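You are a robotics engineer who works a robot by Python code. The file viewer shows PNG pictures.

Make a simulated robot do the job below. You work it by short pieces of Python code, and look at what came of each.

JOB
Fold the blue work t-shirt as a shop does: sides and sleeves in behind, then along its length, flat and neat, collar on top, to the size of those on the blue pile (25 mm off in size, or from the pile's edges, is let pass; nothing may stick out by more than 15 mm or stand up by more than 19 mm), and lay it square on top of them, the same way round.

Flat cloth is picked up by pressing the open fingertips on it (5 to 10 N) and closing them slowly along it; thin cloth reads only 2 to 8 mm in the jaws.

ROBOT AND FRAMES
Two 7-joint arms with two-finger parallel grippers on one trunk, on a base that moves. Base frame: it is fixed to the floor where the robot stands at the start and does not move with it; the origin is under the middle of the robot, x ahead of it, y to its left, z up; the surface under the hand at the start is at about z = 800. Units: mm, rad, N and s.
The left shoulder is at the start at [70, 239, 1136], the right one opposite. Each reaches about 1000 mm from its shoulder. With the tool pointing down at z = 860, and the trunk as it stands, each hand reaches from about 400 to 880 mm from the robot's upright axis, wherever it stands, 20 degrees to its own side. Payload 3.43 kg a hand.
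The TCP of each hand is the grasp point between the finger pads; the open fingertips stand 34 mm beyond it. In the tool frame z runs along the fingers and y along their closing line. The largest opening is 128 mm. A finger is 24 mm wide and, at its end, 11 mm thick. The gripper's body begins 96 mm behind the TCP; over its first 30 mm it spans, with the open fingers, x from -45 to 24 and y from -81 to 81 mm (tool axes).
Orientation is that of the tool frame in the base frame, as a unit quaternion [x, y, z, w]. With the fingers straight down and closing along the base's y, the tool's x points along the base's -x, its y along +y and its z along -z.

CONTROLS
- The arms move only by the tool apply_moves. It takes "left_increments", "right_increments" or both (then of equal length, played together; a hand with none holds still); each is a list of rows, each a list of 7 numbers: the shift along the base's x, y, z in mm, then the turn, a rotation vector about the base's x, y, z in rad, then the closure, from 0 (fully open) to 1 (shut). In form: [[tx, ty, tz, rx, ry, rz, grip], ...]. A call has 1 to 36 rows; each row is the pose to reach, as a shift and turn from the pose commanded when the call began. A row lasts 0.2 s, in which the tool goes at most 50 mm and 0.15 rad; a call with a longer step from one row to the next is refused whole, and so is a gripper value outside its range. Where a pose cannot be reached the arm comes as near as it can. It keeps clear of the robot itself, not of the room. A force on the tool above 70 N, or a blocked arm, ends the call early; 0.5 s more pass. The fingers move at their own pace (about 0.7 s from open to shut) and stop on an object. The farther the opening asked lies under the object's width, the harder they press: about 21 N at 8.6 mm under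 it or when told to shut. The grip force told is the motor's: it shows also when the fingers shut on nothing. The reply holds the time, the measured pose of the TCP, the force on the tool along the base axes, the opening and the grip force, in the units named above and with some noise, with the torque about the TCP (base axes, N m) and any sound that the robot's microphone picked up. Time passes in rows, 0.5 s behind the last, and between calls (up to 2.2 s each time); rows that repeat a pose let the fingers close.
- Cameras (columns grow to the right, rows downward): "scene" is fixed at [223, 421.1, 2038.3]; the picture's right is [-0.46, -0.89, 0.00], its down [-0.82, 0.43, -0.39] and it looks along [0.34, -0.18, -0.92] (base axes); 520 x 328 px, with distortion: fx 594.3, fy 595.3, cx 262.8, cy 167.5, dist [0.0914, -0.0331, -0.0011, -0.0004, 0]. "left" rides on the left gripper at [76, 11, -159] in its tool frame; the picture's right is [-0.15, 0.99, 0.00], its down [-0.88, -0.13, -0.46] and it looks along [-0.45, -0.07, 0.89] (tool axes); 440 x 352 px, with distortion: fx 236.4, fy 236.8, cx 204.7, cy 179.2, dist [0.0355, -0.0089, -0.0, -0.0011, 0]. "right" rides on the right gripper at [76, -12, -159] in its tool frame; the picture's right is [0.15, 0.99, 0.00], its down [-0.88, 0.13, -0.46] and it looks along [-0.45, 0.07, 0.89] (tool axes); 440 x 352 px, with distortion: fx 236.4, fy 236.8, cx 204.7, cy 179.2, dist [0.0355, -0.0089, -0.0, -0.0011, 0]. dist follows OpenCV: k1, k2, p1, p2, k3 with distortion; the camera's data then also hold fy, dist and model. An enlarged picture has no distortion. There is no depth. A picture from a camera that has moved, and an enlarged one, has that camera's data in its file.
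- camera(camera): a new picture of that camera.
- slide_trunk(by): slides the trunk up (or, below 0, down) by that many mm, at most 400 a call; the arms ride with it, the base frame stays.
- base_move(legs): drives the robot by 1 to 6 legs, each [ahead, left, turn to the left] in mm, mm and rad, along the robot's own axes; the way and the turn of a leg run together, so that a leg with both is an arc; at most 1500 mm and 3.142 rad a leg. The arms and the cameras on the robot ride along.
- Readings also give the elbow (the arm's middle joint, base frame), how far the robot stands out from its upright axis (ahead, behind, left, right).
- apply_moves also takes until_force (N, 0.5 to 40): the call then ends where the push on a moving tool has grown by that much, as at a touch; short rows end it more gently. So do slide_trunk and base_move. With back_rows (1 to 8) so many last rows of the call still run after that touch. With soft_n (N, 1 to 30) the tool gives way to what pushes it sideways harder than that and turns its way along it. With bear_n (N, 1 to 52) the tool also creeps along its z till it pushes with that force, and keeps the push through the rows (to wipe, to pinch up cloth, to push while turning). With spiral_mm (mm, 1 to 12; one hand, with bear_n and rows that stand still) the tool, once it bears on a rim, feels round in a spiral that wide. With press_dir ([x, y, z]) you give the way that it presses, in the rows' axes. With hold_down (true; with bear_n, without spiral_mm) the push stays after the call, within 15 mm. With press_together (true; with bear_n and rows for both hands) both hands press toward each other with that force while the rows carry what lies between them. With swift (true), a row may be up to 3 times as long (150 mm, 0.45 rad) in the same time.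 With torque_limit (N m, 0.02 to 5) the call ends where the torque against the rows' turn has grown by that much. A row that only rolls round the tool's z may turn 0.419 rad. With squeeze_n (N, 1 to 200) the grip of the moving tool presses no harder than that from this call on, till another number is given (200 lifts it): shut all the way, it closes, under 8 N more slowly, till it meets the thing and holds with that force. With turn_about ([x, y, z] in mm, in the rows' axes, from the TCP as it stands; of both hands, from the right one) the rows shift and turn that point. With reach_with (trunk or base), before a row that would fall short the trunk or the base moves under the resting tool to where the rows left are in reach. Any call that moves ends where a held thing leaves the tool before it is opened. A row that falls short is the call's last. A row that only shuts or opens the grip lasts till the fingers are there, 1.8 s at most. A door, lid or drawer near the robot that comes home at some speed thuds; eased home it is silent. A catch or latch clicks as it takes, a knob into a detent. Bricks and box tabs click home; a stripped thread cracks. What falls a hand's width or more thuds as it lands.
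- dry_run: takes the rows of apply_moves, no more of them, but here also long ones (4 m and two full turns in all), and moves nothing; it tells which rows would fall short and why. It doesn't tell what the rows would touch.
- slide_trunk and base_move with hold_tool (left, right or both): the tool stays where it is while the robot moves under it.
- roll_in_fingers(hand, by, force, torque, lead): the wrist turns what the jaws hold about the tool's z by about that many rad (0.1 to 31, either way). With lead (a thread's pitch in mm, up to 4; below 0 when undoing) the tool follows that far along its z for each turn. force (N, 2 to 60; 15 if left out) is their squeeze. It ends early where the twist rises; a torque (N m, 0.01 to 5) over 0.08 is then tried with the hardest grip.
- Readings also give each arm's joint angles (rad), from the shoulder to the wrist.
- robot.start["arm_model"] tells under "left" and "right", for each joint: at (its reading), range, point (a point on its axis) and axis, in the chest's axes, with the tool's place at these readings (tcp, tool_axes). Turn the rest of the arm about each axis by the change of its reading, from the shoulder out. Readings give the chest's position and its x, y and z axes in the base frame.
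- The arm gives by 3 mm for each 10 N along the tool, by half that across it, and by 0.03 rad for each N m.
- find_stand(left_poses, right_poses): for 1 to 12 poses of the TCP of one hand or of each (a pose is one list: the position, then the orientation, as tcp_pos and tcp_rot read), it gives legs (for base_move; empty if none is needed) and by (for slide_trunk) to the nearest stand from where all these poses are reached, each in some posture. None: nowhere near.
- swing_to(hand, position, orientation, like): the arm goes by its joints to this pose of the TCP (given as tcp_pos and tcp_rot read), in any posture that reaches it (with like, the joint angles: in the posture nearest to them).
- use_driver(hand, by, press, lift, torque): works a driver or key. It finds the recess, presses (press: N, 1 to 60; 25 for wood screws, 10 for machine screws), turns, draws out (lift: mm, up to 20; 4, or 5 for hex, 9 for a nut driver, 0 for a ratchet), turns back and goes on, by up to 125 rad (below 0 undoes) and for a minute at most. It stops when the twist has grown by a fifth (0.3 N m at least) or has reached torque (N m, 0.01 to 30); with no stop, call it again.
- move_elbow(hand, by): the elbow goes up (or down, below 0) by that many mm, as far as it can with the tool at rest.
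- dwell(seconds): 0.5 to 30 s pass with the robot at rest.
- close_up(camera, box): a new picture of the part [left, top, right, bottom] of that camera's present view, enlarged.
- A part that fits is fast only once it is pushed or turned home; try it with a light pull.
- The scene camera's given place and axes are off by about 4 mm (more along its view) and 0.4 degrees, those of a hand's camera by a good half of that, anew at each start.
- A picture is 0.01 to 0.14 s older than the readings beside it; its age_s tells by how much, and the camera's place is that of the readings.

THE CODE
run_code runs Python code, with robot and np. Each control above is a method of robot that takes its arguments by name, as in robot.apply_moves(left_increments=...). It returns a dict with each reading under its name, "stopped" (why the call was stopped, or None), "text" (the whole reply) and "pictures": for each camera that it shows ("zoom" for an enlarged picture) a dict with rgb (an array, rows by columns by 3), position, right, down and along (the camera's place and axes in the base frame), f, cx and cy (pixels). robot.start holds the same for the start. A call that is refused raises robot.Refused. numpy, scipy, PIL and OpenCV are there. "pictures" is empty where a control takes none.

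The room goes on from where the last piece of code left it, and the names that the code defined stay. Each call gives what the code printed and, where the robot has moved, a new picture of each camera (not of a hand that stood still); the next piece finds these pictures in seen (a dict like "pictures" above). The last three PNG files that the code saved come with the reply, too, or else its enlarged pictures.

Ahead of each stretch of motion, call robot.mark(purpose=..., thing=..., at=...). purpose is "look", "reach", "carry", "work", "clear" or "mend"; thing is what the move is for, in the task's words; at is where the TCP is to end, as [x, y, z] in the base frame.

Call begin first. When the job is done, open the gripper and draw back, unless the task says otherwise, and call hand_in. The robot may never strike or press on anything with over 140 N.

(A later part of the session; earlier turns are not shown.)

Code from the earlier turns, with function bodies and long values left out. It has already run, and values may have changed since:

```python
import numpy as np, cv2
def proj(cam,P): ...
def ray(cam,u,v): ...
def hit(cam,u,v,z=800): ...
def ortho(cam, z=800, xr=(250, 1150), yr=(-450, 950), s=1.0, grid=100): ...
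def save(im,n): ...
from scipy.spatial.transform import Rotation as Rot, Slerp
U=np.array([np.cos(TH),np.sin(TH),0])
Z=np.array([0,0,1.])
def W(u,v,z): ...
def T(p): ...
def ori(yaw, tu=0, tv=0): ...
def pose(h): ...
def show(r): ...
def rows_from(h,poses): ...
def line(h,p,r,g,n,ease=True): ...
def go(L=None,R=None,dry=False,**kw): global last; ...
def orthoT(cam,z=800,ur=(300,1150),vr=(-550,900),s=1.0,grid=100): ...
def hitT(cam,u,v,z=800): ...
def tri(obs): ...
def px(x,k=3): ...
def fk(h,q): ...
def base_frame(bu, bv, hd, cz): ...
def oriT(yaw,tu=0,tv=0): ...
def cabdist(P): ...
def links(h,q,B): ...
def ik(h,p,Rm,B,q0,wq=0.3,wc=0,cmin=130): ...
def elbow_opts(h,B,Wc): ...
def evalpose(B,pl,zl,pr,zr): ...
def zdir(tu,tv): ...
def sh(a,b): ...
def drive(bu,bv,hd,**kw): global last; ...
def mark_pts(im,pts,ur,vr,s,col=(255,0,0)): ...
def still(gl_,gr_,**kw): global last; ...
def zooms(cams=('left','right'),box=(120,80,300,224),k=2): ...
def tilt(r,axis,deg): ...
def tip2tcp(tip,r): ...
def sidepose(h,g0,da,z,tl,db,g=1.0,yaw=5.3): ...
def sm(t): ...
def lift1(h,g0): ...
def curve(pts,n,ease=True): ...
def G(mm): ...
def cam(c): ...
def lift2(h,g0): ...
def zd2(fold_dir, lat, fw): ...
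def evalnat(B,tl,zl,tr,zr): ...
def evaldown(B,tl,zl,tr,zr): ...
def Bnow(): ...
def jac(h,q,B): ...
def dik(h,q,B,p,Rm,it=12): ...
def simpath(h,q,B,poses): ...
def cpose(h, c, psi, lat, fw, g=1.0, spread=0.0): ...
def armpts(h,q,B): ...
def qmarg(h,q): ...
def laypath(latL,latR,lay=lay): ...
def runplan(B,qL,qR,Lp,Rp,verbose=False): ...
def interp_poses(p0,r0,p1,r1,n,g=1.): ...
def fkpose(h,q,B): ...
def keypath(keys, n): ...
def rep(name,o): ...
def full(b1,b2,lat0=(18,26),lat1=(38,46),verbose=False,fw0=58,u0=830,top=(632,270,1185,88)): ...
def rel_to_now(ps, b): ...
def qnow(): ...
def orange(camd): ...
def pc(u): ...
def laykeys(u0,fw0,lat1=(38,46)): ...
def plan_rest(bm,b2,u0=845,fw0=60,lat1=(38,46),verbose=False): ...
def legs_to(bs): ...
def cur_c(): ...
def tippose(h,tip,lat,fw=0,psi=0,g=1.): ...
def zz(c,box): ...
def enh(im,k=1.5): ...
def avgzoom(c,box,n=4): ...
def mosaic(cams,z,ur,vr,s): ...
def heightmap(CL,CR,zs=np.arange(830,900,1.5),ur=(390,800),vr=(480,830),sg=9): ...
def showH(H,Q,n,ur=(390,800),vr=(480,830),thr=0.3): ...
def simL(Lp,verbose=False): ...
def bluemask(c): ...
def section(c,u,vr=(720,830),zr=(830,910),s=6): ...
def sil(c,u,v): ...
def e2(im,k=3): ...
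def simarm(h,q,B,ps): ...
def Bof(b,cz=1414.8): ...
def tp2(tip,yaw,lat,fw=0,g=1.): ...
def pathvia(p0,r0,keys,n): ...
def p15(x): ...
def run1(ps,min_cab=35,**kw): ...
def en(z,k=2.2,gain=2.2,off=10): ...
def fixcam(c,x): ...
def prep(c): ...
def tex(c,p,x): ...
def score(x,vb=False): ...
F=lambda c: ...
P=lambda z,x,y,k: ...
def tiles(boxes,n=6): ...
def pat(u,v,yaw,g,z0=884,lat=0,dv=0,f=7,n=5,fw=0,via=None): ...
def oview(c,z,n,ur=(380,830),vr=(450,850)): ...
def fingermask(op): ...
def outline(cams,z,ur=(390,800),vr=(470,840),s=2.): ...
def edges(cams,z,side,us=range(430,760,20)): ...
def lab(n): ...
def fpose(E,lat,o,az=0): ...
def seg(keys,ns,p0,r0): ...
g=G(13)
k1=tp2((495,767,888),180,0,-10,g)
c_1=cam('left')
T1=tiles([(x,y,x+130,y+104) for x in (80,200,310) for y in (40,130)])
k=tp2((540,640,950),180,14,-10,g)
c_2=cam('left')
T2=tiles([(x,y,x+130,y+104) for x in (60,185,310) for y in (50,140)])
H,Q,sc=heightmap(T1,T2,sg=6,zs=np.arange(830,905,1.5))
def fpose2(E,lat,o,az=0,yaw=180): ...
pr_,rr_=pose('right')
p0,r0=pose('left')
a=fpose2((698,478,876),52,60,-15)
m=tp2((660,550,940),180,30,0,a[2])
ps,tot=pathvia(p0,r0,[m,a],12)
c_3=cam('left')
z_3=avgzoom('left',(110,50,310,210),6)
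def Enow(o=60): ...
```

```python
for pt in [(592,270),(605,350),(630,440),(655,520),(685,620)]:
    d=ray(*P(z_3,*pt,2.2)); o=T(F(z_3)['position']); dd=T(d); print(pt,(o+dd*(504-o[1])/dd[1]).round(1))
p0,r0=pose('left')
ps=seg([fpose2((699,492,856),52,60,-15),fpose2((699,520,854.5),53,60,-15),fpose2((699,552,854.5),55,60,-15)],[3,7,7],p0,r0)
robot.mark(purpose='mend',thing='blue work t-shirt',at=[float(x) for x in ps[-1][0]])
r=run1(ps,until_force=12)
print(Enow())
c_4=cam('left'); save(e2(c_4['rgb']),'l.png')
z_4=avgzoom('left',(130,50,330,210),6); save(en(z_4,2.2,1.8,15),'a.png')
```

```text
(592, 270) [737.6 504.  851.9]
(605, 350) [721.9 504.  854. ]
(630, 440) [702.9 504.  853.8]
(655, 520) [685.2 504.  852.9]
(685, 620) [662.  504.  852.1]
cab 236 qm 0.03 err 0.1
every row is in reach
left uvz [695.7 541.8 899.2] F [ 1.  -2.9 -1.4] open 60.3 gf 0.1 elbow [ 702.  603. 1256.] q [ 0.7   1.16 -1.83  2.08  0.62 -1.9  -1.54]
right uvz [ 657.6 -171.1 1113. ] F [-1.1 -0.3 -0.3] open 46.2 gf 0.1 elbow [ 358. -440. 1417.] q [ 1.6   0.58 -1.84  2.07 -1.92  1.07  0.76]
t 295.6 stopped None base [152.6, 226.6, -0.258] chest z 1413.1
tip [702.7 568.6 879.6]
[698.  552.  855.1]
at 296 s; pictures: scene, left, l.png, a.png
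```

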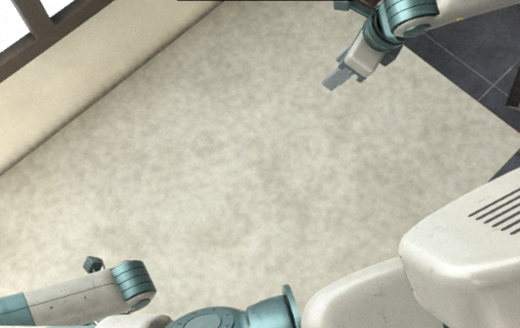

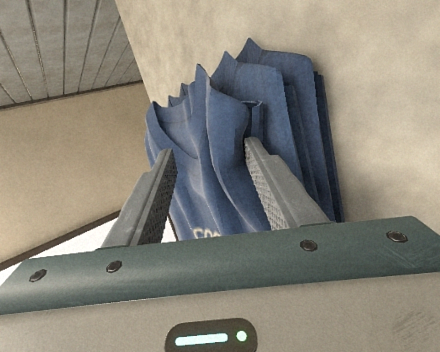

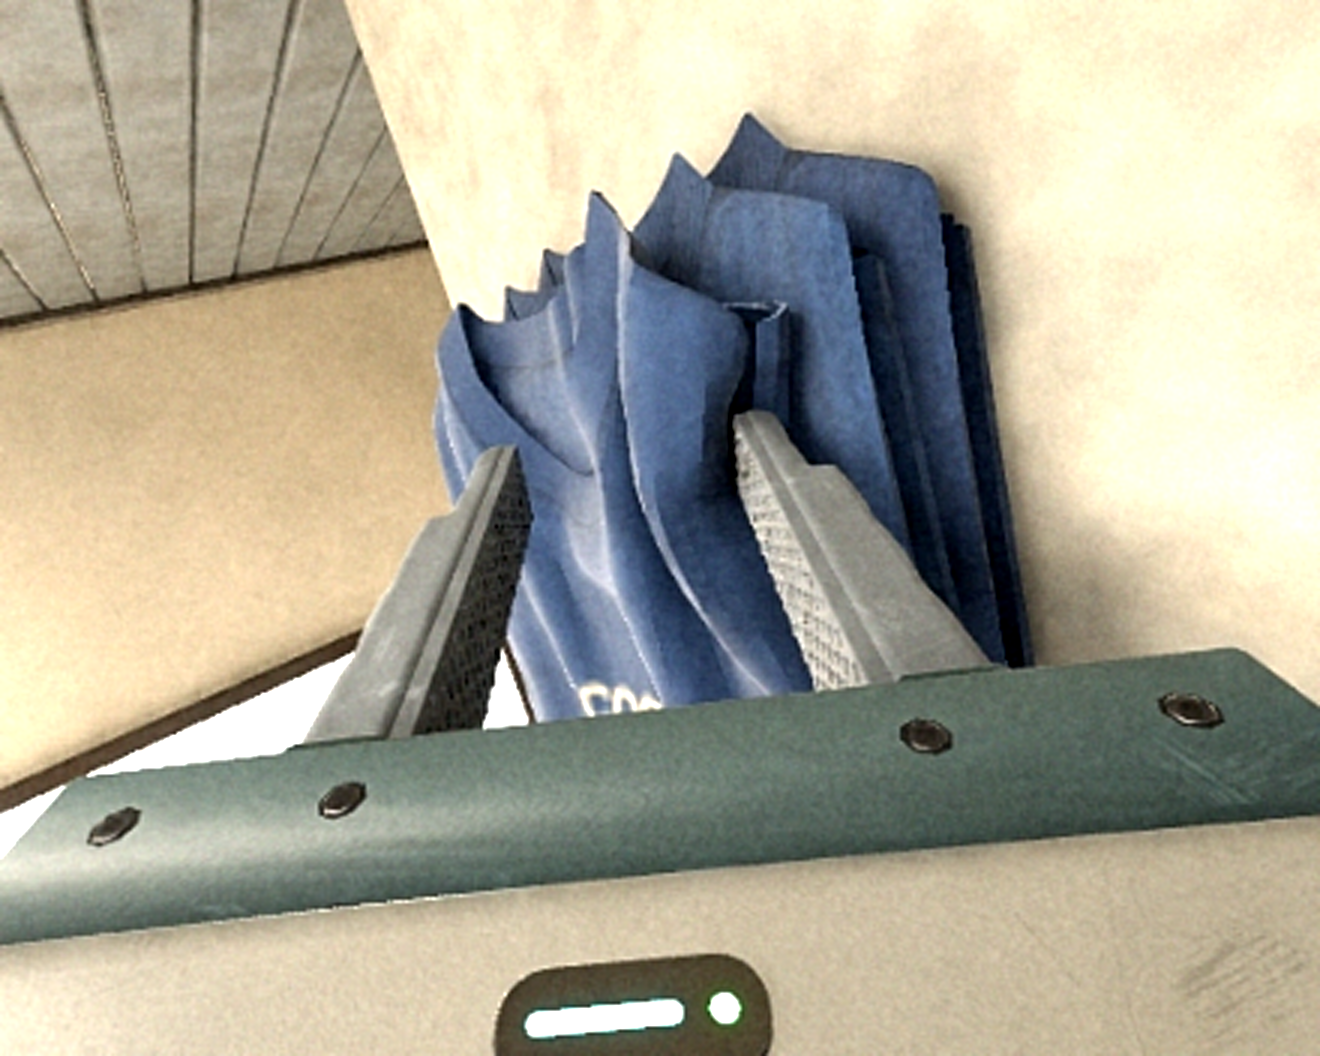

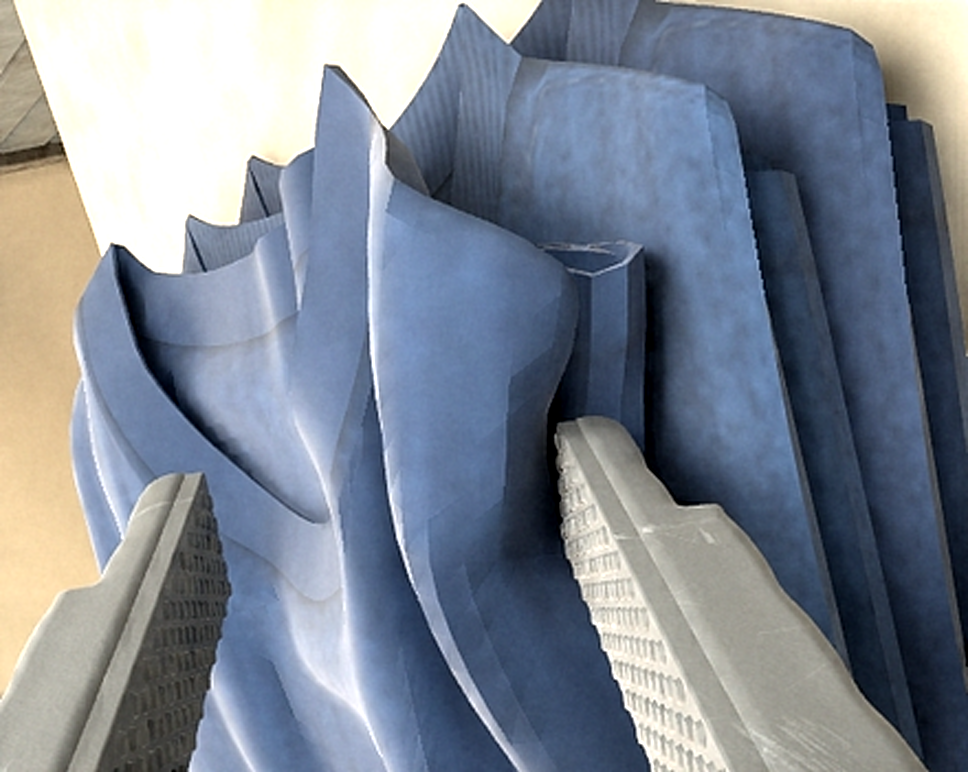

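```python
p0,r0=pose('left')
ps=seg([fpose2((699,551,860),55,60,-15),fpose2((695,530,871),54,60,-15),fpose2((690,505,890),48,60,-13)],[3,6,3],p0,r0)
k=tp2((665,530,930),180,16,0,G(60))
ps+=interp_poses(ps[-1][0],ps[-1][1],k[0],k[1],7,G(60))
robot.mark(purpose='mend',thing='blue work t-shirt',at=[float(x) for x in ps[-1][0]])
r=run1(ps)
c_5=cam('left'); print(T(c_5['position'])); save(e2(c_5['rgb']),'l.png')
T5=tiles([(30,20,160,124),(130,0,260,104),(50,110,180,214),(150,90,280,194)])
z_5=avgzoom('left',(80,0,300,176),6); save(en(z_5,2.2,1.8,15),'a.png')
oview(c_5,858,'o.png')
```

```text
cab 191 qm 0.05 err 0.0
every row is in reach
left uvz [664.8 521.2 962.2] F [ 1.1 -0.3 -0.6] open 60.3 gf 0.0 elbow [ 625.  708. 1407.] q [ 0.74  1.64 -1.67  2.37  0.82 -1.22 -1.6 ]
right uvz [ 657.2 -171.  1113.1] F [-0.9 -0.2 -0.3] open 46.2 gf 0.0 elbow [ 358. -441. 1417.] q [ 1.6   0.58 -1.84  2.07 -1.92  1.07  0.76]
t 300.4 stopped None base [152.6, 226.6, -0.258] chest z 1413.1
tip [665.  530.8 929.6]
[ 740.72633168  465.36689993 1113.1       ]
at 300 s; pictures: scene, left, l.png, a.png, o.png
```

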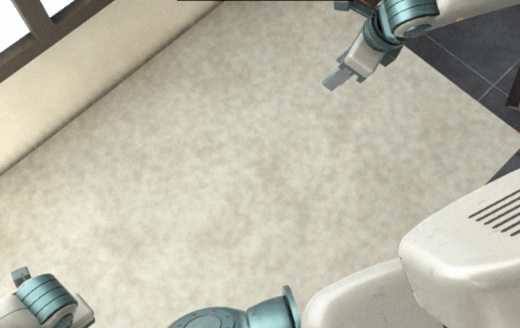

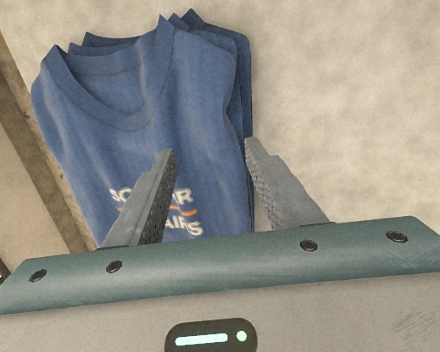

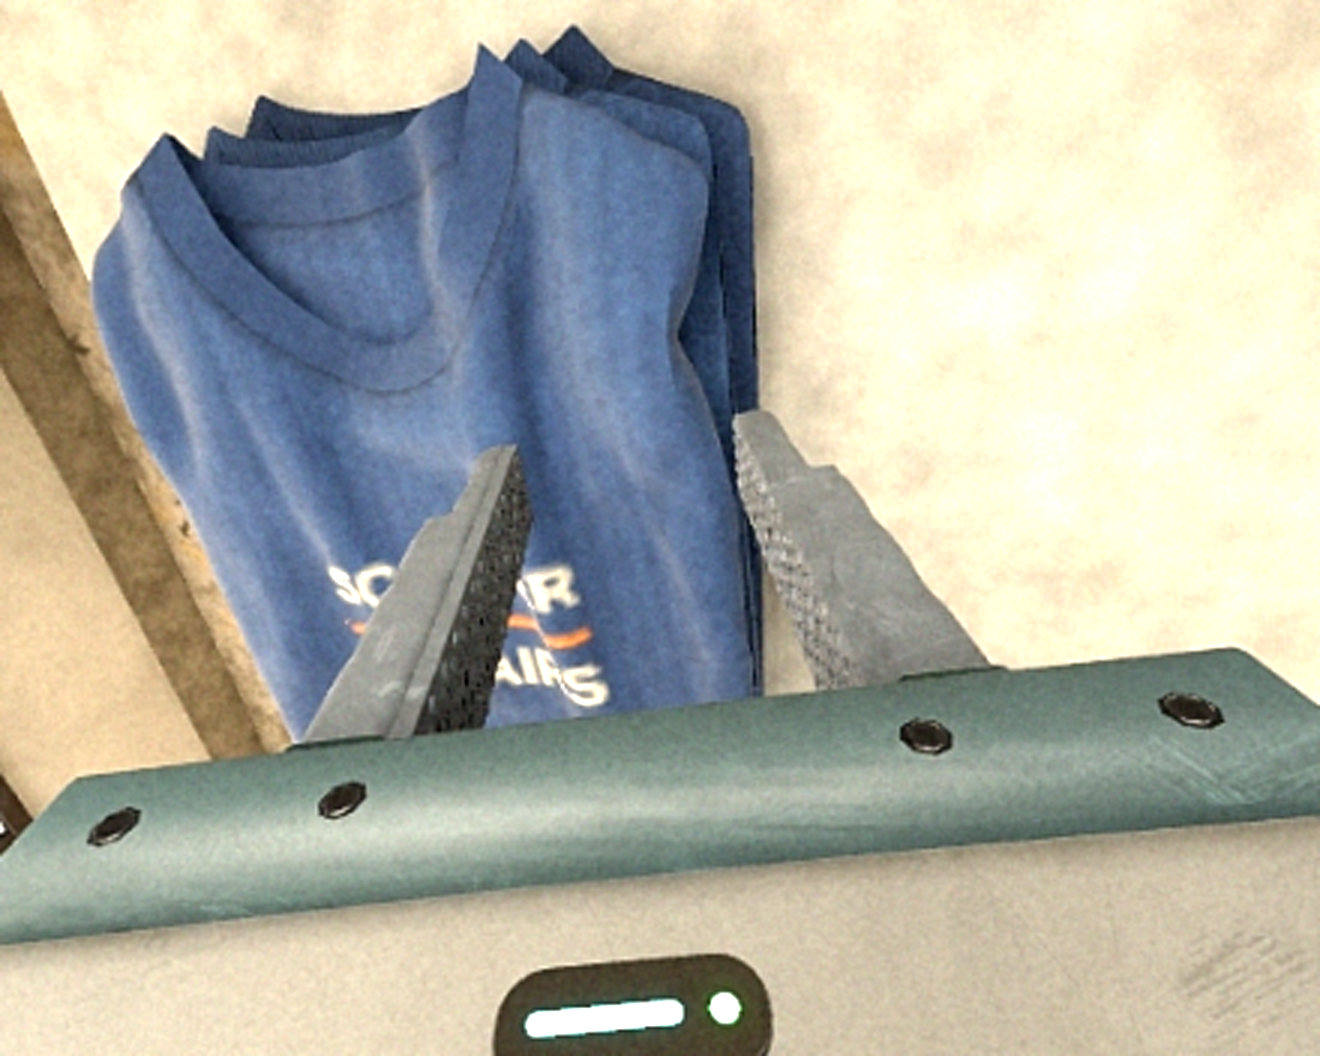

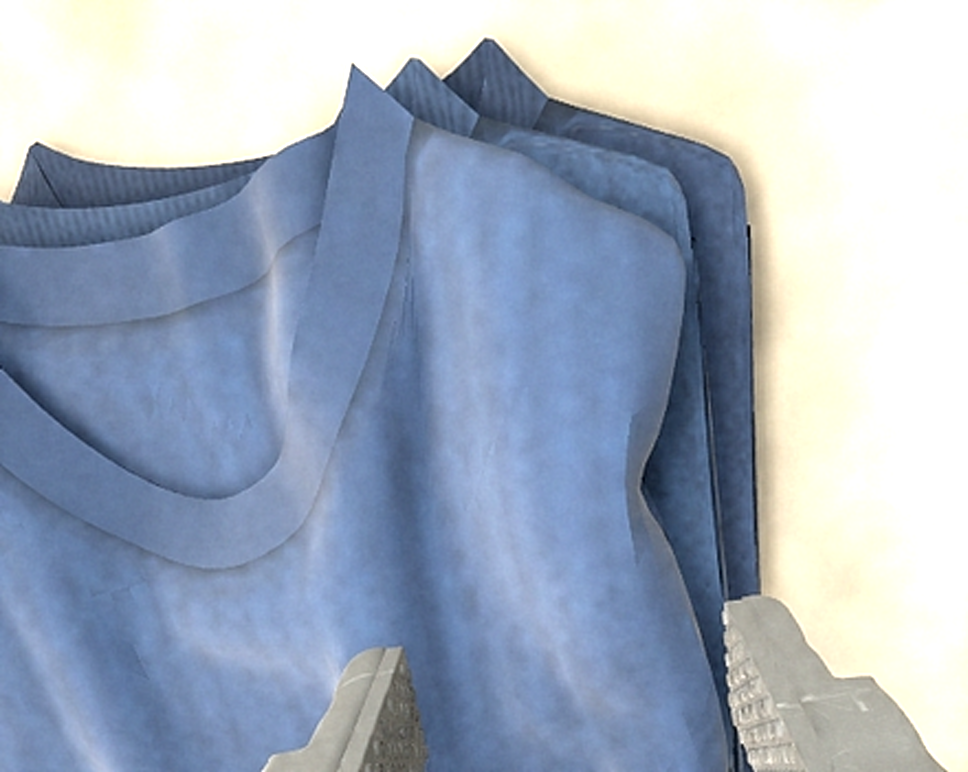

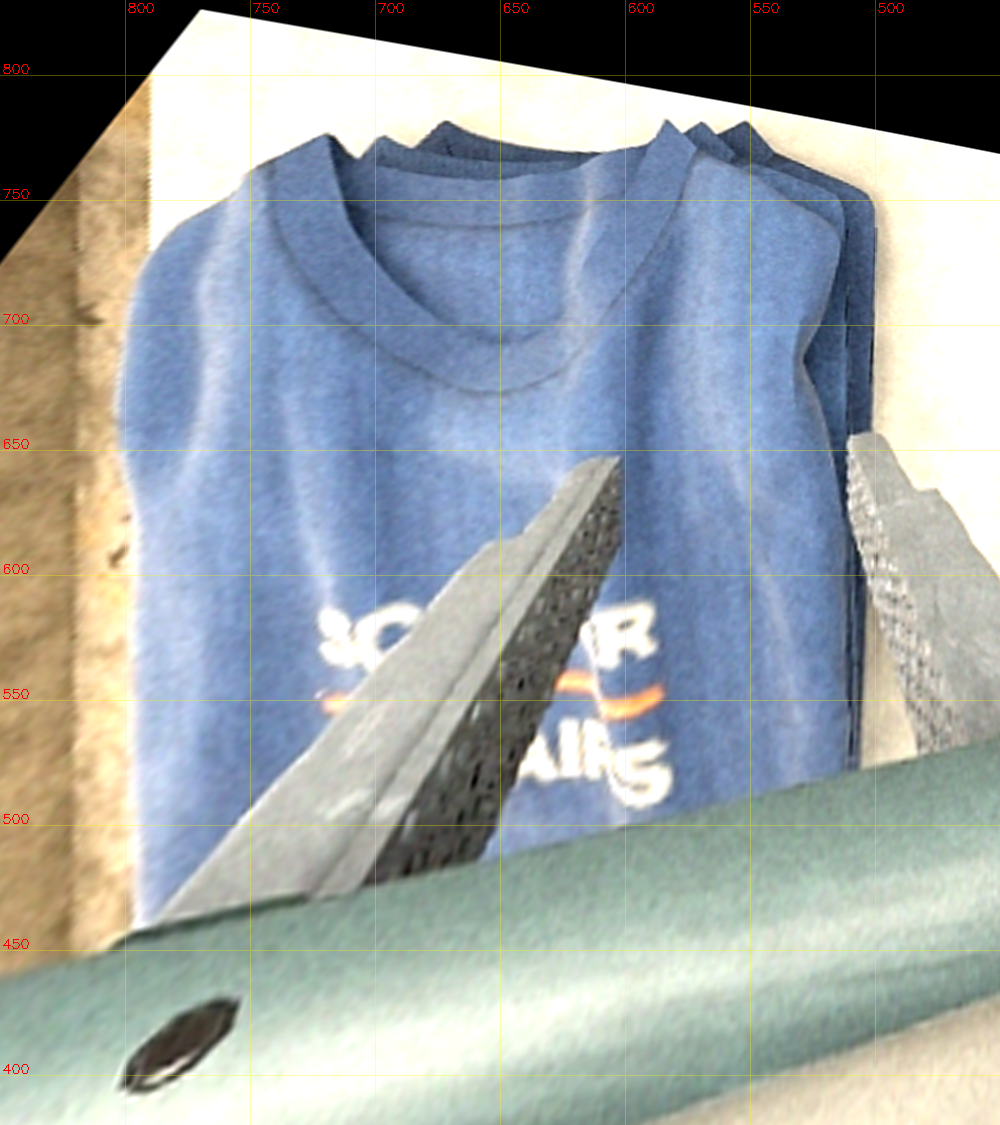

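```python
p0,r0=pose('left'); g=G(13)
k=tp2((650,555,930),180,4,0,g)
ps=interp_poses(p0,r0,k[0],k[1],4,g)
robot.mark(purpose='mend',thing='blue work t-shirt',at=[float(x) for x in k[0]])
r=run1(ps)
c_6=cam('left'); print(T(c_6['position'])); save(e2(c_6['rgb']),'l.png')
T6=tiles([(20,20,150,124),(130,0,260,104),(30,110,160,214),(150,90,280,194)])
H,Q,sc=heightmap(T5,T6,sg=6,zs=np.arange(830,905,1.5)); showH(H,Q,'h.png',thr=0.35)
```

```text
cab 166 qm 0.16 err 0.0
every row is in reach
left uvz [649.6 552.2 964.3] F [0.9 0.6 0.7] open 13.4 gf 0.1 elbow [ 573.  732. 1464.] q [ 0.74  1.82 -1.77  2.31  0.85 -0.81 -1.79]
right uvz [ 656.9 -170.8 1113.3] F [-0.9  0.3 -0.3] open 46.2 gf 0.0 elbow [ 358. -441. 1417.] q [ 1.6   0.58 -1.84  2.07 -1.92  1.07  0.76]
t 301.6 stopped None base [152.6, 226.6, -0.258] chest z 1413.0
tip [649.7 554.5 930.4]
[ 726.14167154  529.84858484 1123.4       ]
at 302 s; pictures: scene, left, l.png, h.png
```

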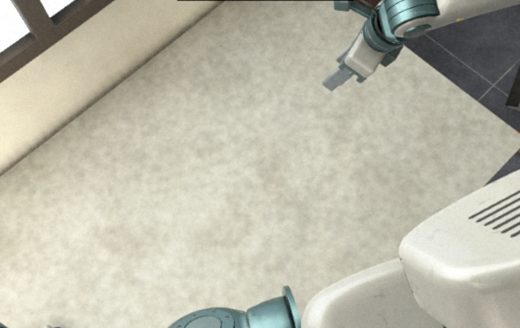

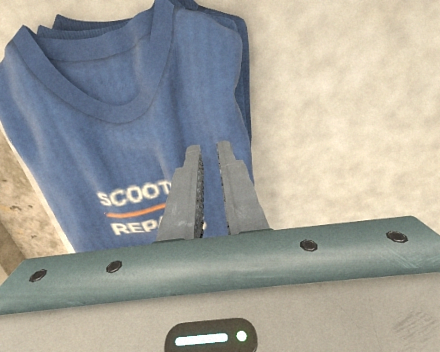

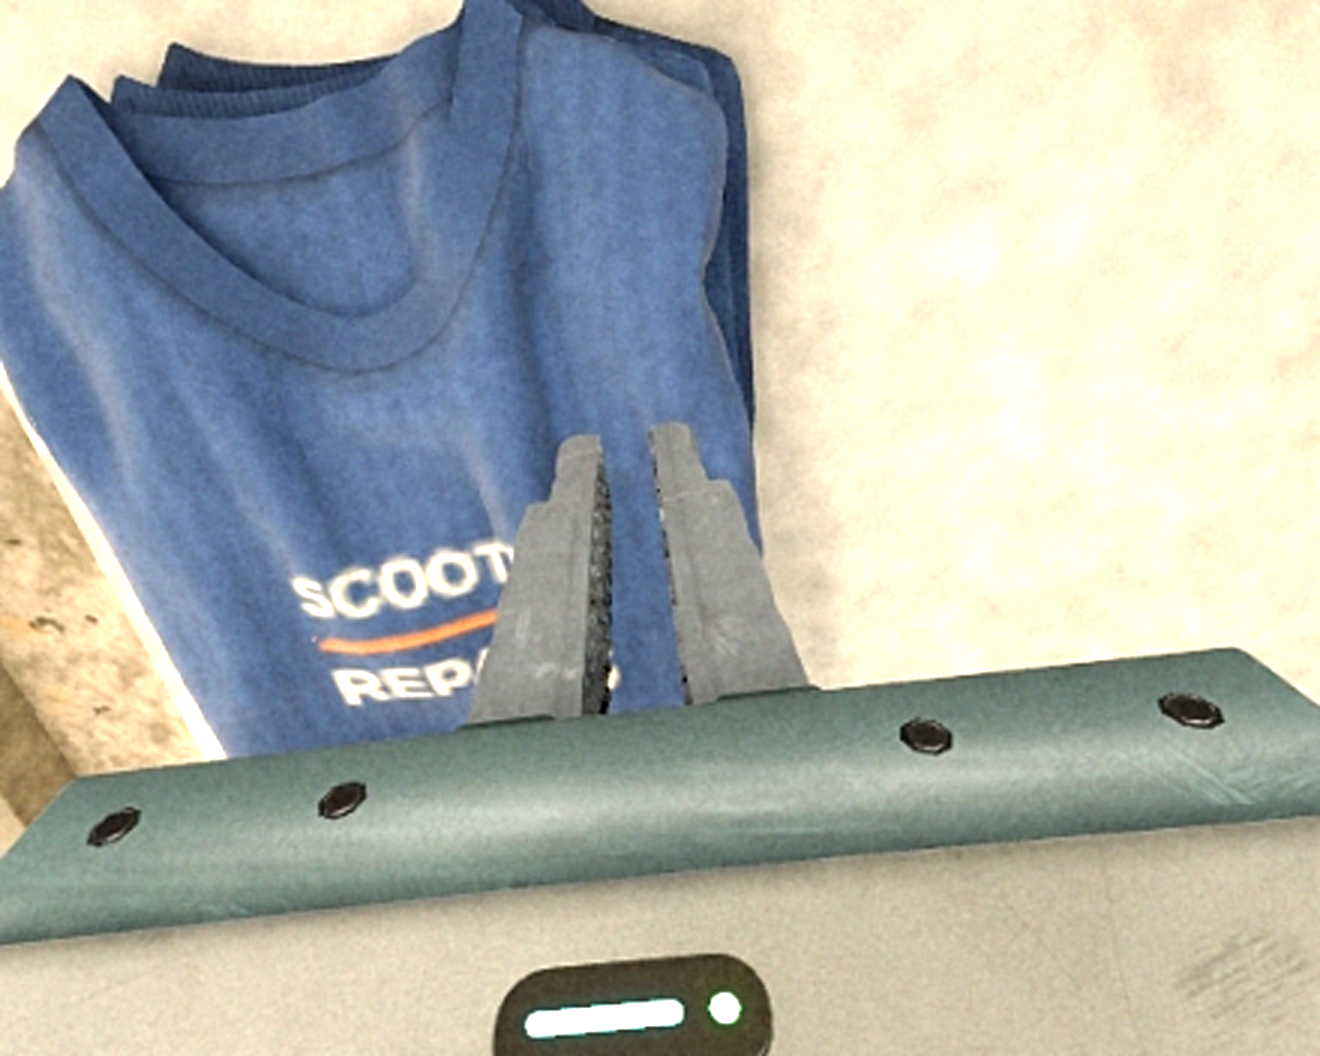

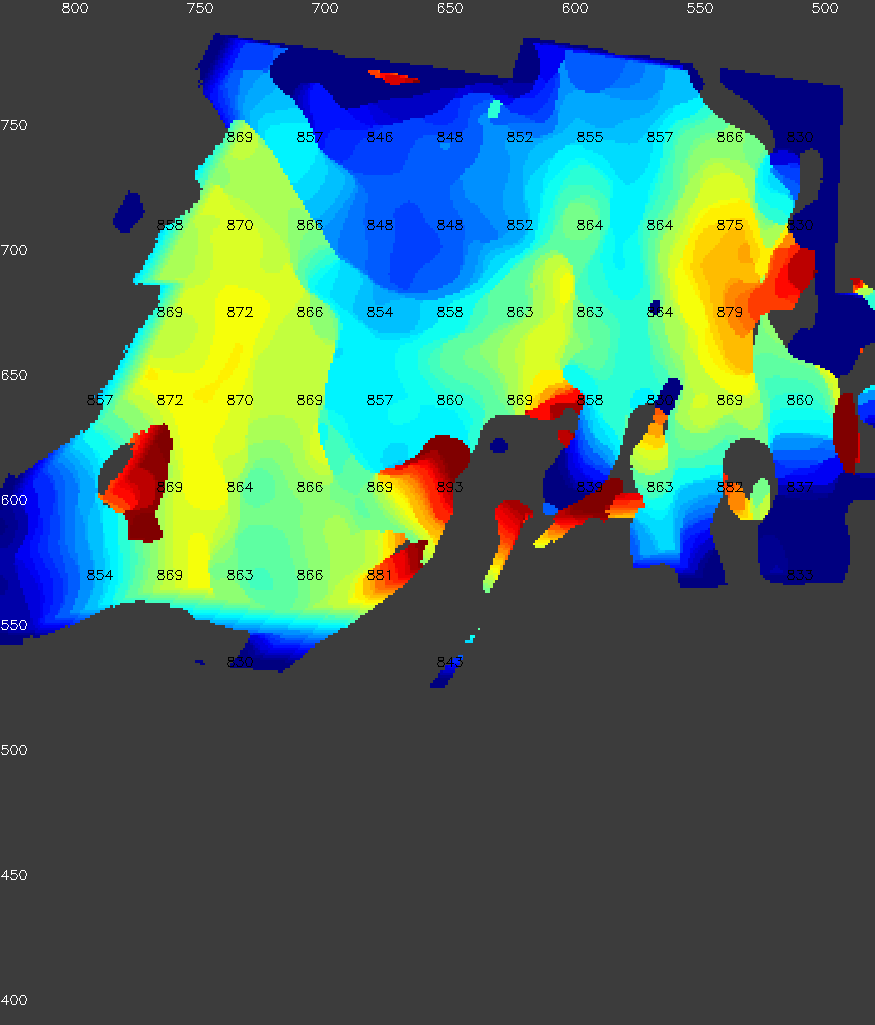

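```python
r=pat(684,541,180,g,889,0,-3,n=4,fw=0,f=7)
cG=cam('left'); save(e2(cG['rgb']),'l.png')
```

```text
every row is in reach
cab 166 qm 0.24 err 0.2
every row is in reach
left uvz [684.1 540.7 922.5] F [1.2 0.7 0.7] open 13.4 gf 0.1 elbow [ 602.  721. 1433.] q [ 0.72  1.72 -1.76  2.16  0.93 -0.7  -1.86]
right uvz [ 657.4 -170.9 1113.1] F [-0.3  0.4 -0.1] open 46.2 gf 0.1 elbow [ 358. -441. 1417.] q [ 1.6   0.58 -1.84  2.07 -1.92  1.07  0.76]
t 302.9 stopped None base [152.6, 226.6, -0.258] chest z 1413.0
tip [683.9 540.8 888.5]
left uvz [684.  539.5 882.1] F [0.7 0.6 4.1] open 12.8 gf 0.0 elbow [ 622.  710. 1404.] q [ 0.68  1.63 -1.8   2.08  0.84 -0.64 -1.76]
right uvz [ 657.3 -170.7 1113. ] F [-0.3 -0.3  0. ] open 46.2 gf 0.0 elbow [ 358. -440. 1417.] q [ 1.6   0.58 -1.84  2.07 -1.92  1.07  0.76]
t 305.9 stopped stopped in row 11 (left hand): the force on the tool changed by as much as was asked; the commanded pose now lies on the row's line, as far along as the tool got base [152.6, 226.6, -0.258] chest z 1413.0
pat tip [684.  539.4 848.1]
at 306 s; pictures: scene, left, l.png
```

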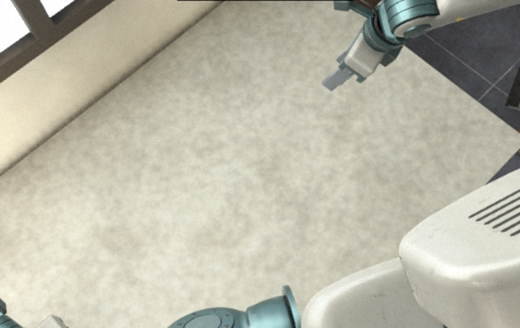

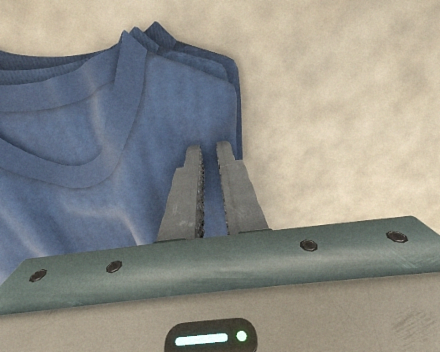

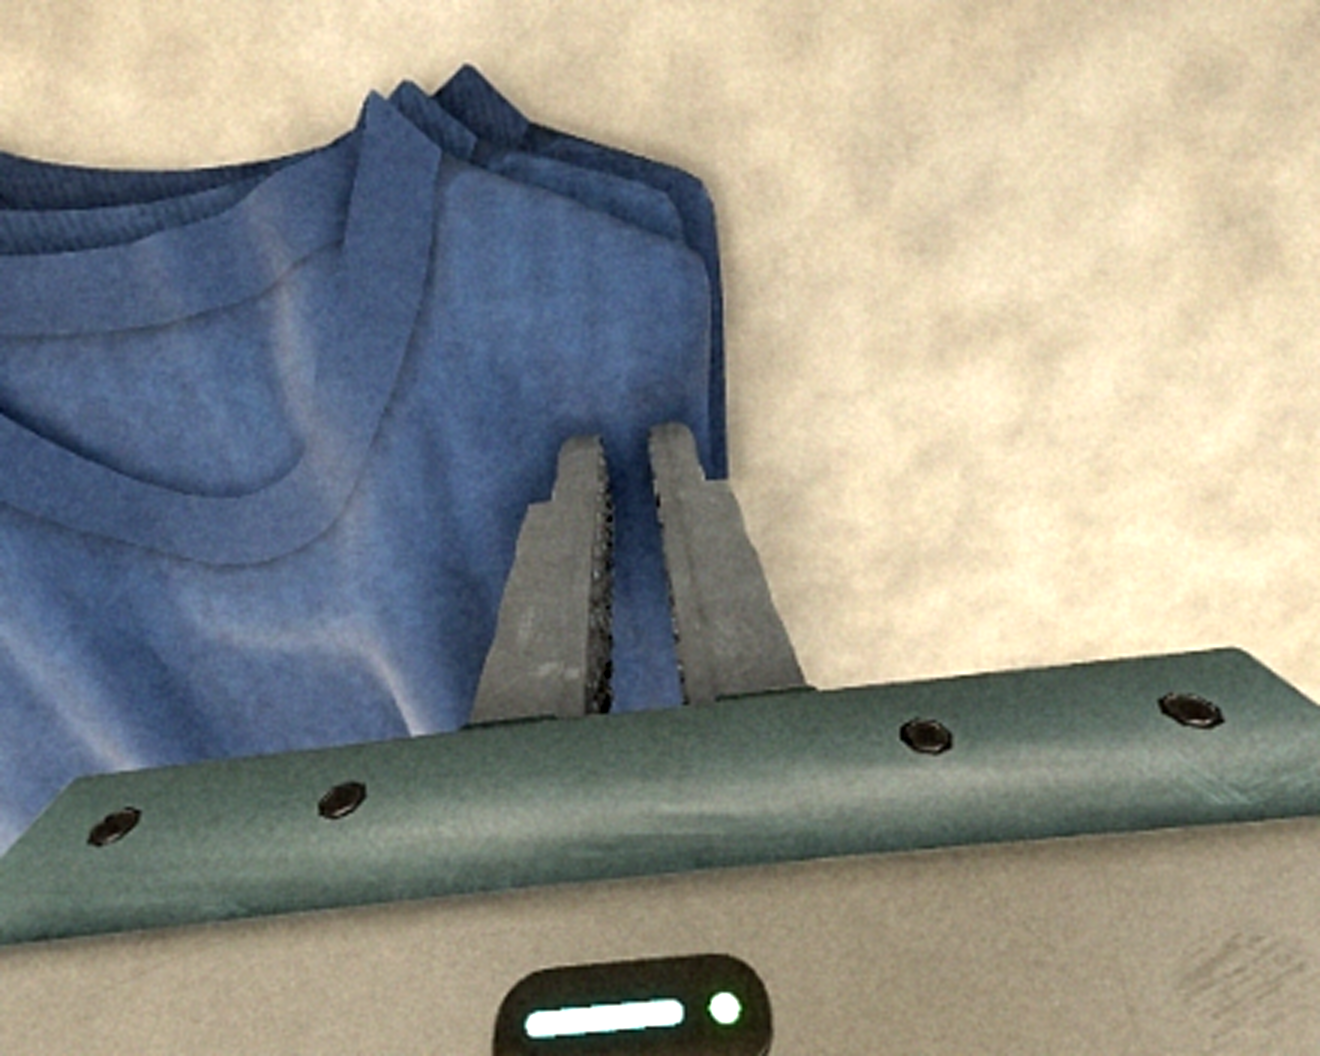

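```python
p0,r0=pose('left')
k1=tp2((684,540,888),180,0,0,g); k=tp2((645,590,1010),180,2,6,g)
ps,_=pathvia(p0,r0,[k1,k],8)
robot.mark(purpose='clear',thing='blue work t-shirt',at=[float(x) for x in k[0]])
r=run1(ps)
c_7=cam('left'); print(T(c_7['position'])); save(e2(c_7['rgb']),'l.png')
T7=tiles([(x,y,x+110,y+88) for x in (30,120,210) for y in (0,75,150)])
oview(c_7,858,'o.png')
```

```text
cab 121 qm 0.11 err 0.0
every row is in reach
left uvz [ 641.6  587.7 1043. ] F [ 1.3 -0.3  0.9] open 12.8 gf 0.1 elbow [ 496.  737. 1552.] q [ 0.7   2.1  -1.71  2.42  0.88 -0.66 -1.92]
right uvz [ 656.8 -170.6 1113.4] F [-0.1 -0.5 -0.4] open 46.2 gf 0.0 elbow [ 358. -440. 1416.] q [ 1.6   0.58 -1.84  2.07 -1.92  1.07  0.76]
t 308.5 stopped None base [152.6, 226.6, -0.258] chest z 1412.5
tip [ 645.2  588.8 1009.2]
[ 700.60828042  570.48964706 1209.9       ]
at 309 s; pictures: scene, left, l.png, o.png
```

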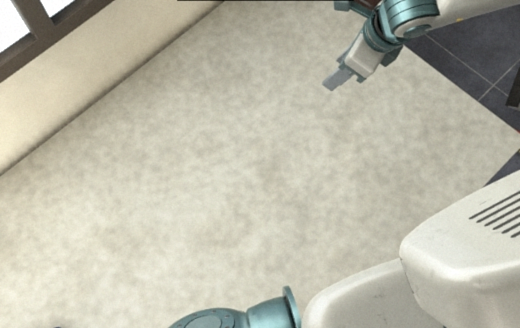

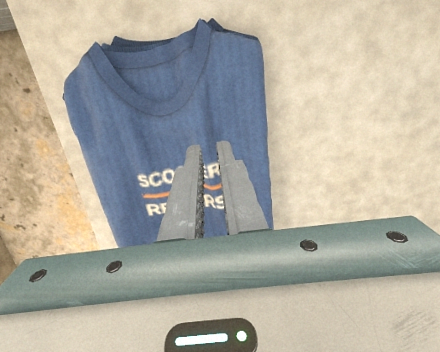

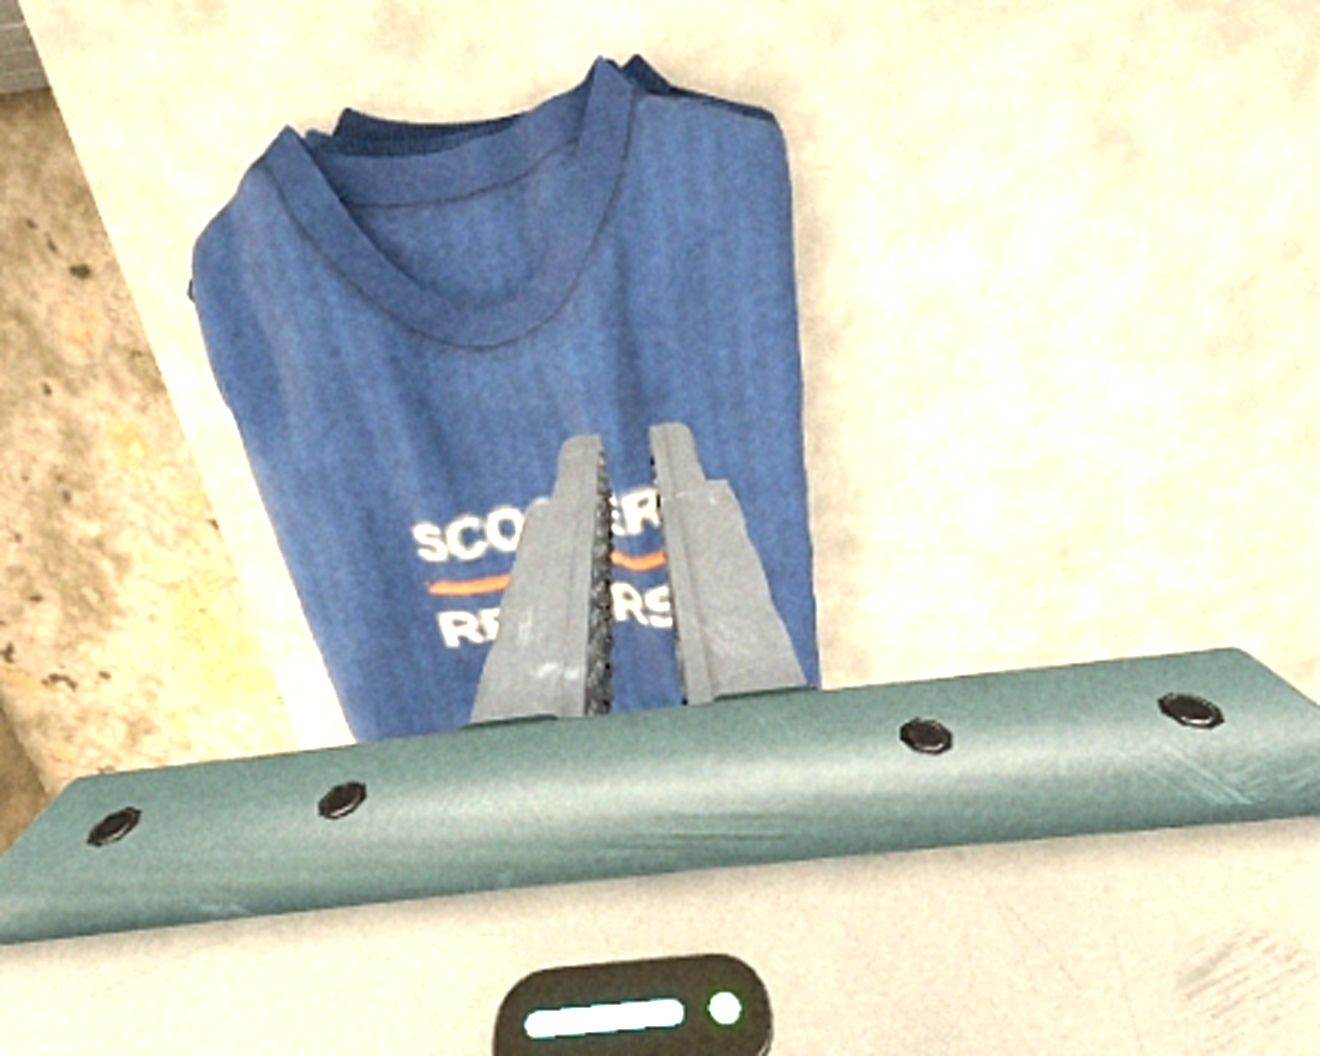

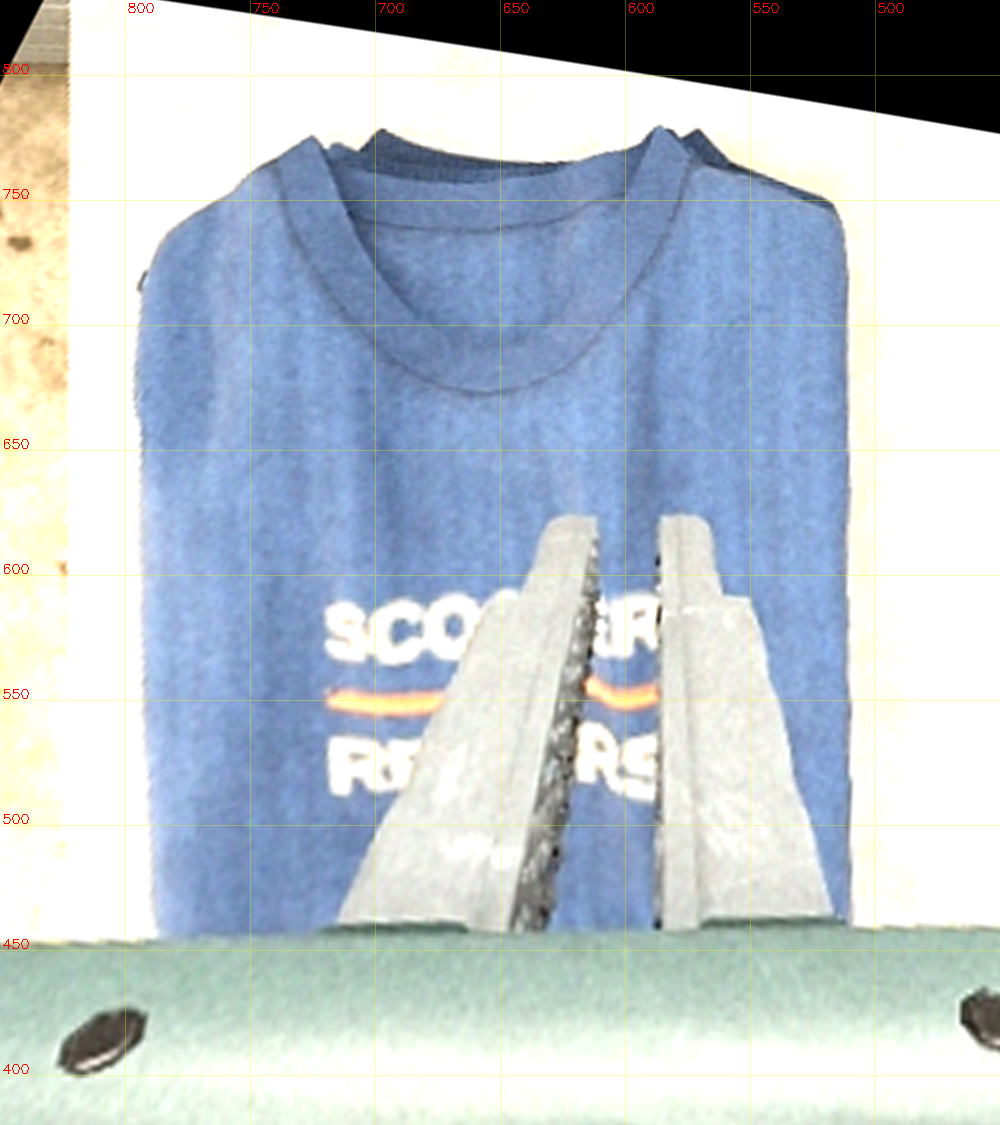

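```python
p0,r0=pose('left')
k=tp2((665,500,1000),180,6,0,g)
ps=interp_poses(p0,r0,k[0],k[1],5,g)
robot.mark(purpose='clear',thing='blue work t-shirt',at=[float(x) for x in k[0]])
r=run1(ps)
c_8=cam('left'); print(T(c_8['position'])); save(e2(c_8['rgb']),'l.png')
T8=tiles([(x,y,x+110,y+88) for x in (0,70,150) for y in (10,85,160)])
H,Q,sc=heightmap(T7,T8,sg=6,zs=np.arange(830,905,1.5)); showH(H,Q,'h.png',thr=0.35)
```

```text
cab 129 qm 0.05 err 0.0
every row is in reach
left uvz [ 664.8  496.4 1033.5] F [0.1 0.5 0.7] open 12.8 gf 0.1 elbow [ 581.  728. 1470.] q [ 0.72  1.82 -1.48  2.47  1.03 -1.09 -1.75]
right uvz [ 657.2 -170.8 1113.2] F [-0.8 -0.2 -0.4] open 46.2 gf 0.0 elbow [ 358. -441. 1417.] q [ 1.6   0.58 -1.84  2.07 -1.92  1.07  0.76]
t 310.2 stopped None base [152.6, 226.6, -0.256] chest z 1413.1
tip [664.8 500.1 999.7]
[ 741.79470775  468.17733986 1191.4       ]
at 310 s; pictures: scene, left, l.png, h.png
```

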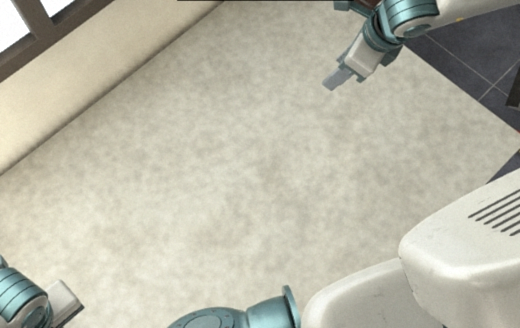

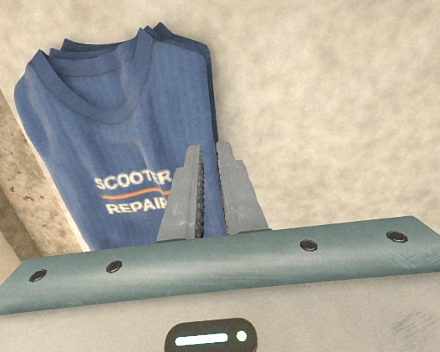

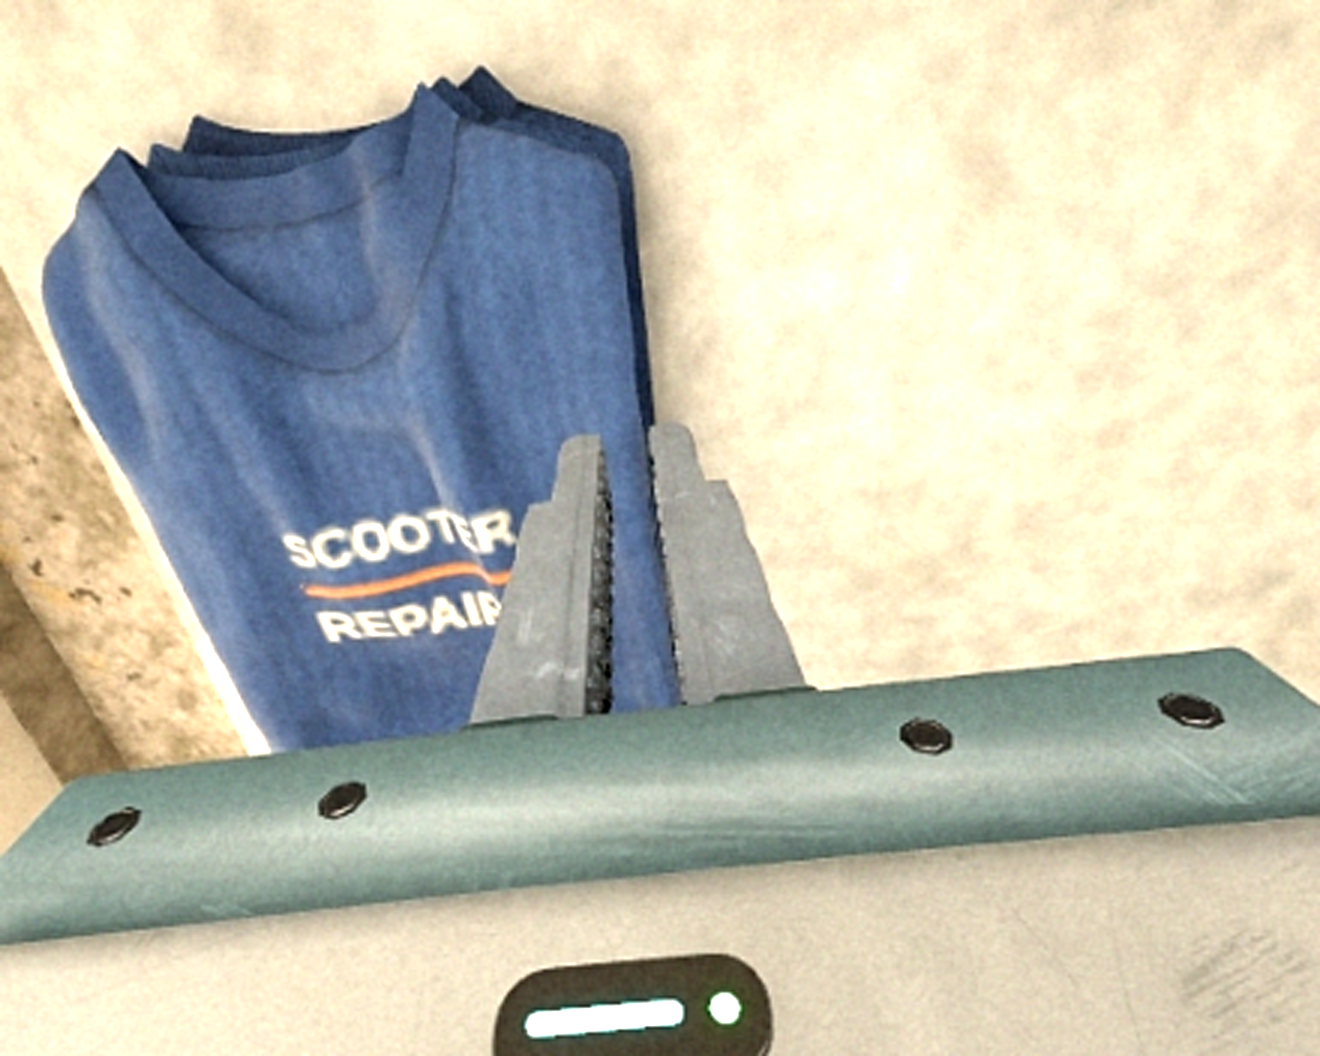

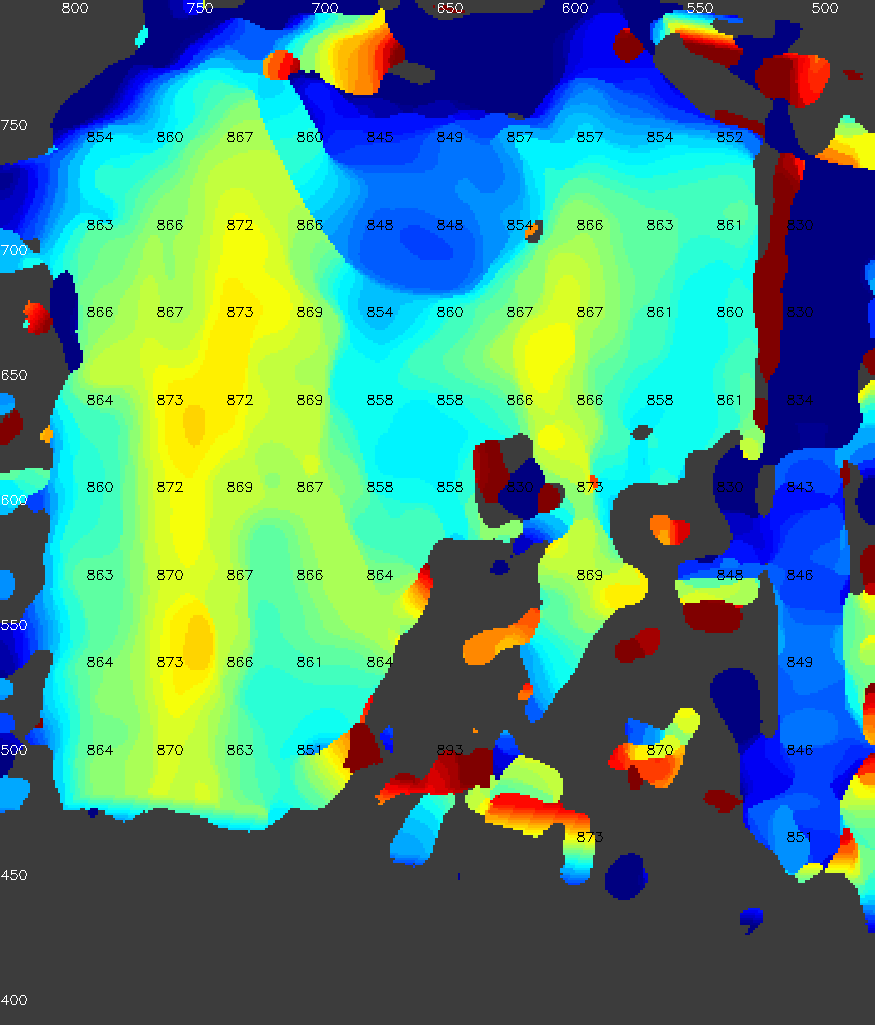

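```python
p0,r0=pose('left')
k=tp2((690,420,1000),180,12,-4,g)
ps=interp_poses(p0,r0,k[0],k[1],5,g)
robot.mark(purpose='clear',thing='blue work t-shirt',at=[float(x) for x in k[0]])
r=run1(ps)
c_9=cam('left'); print(T(c_9['position'])); save(e2(c_9['rgb']),'l.png')
T9=tiles([(x,y,x+110,y+88) for x in (0,85) for y in (20,95,165)])
H,Q,sc=heightmap(T9,T8,sg=6,zs=np.arange(830,905,1.5)); showH(H,Q,'h.png',thr=0.35)
z_9=avgzoom('left',(60,20,220,148),6); save(en(z_9,2.2,1.8,15),'a.png')
```

```text
cab 175 qm 0.05 err 0.0
every row is in reach
left uvz [ 692.7  413.1 1033.5] F [-0.1  0.6 -0.5] open 12.8 gf 0.0 elbow [ 665.  678. 1375.] q [ 0.79  1.5  -1.31  2.42  1.19 -1.5  -1.62]
right uvz [ 657.6 -170.9 1113.1] F [-1.  -0.1 -0.3] open 46.2 gf 0.0 elbow [ 358. -441. 1417.] q [ 1.6   0.58 -1.84  2.07 -1.92  1.07  0.76]
t 311.8 stopped None base [152.6, 226.6, -0.256] chest z 1413.1
tip [ 690.3  420.1 1000.3]
[ 780.08602522  369.05067843 1182.1       ]
at 312 s; pictures: scene, left, l.png, h.png, a.png
```

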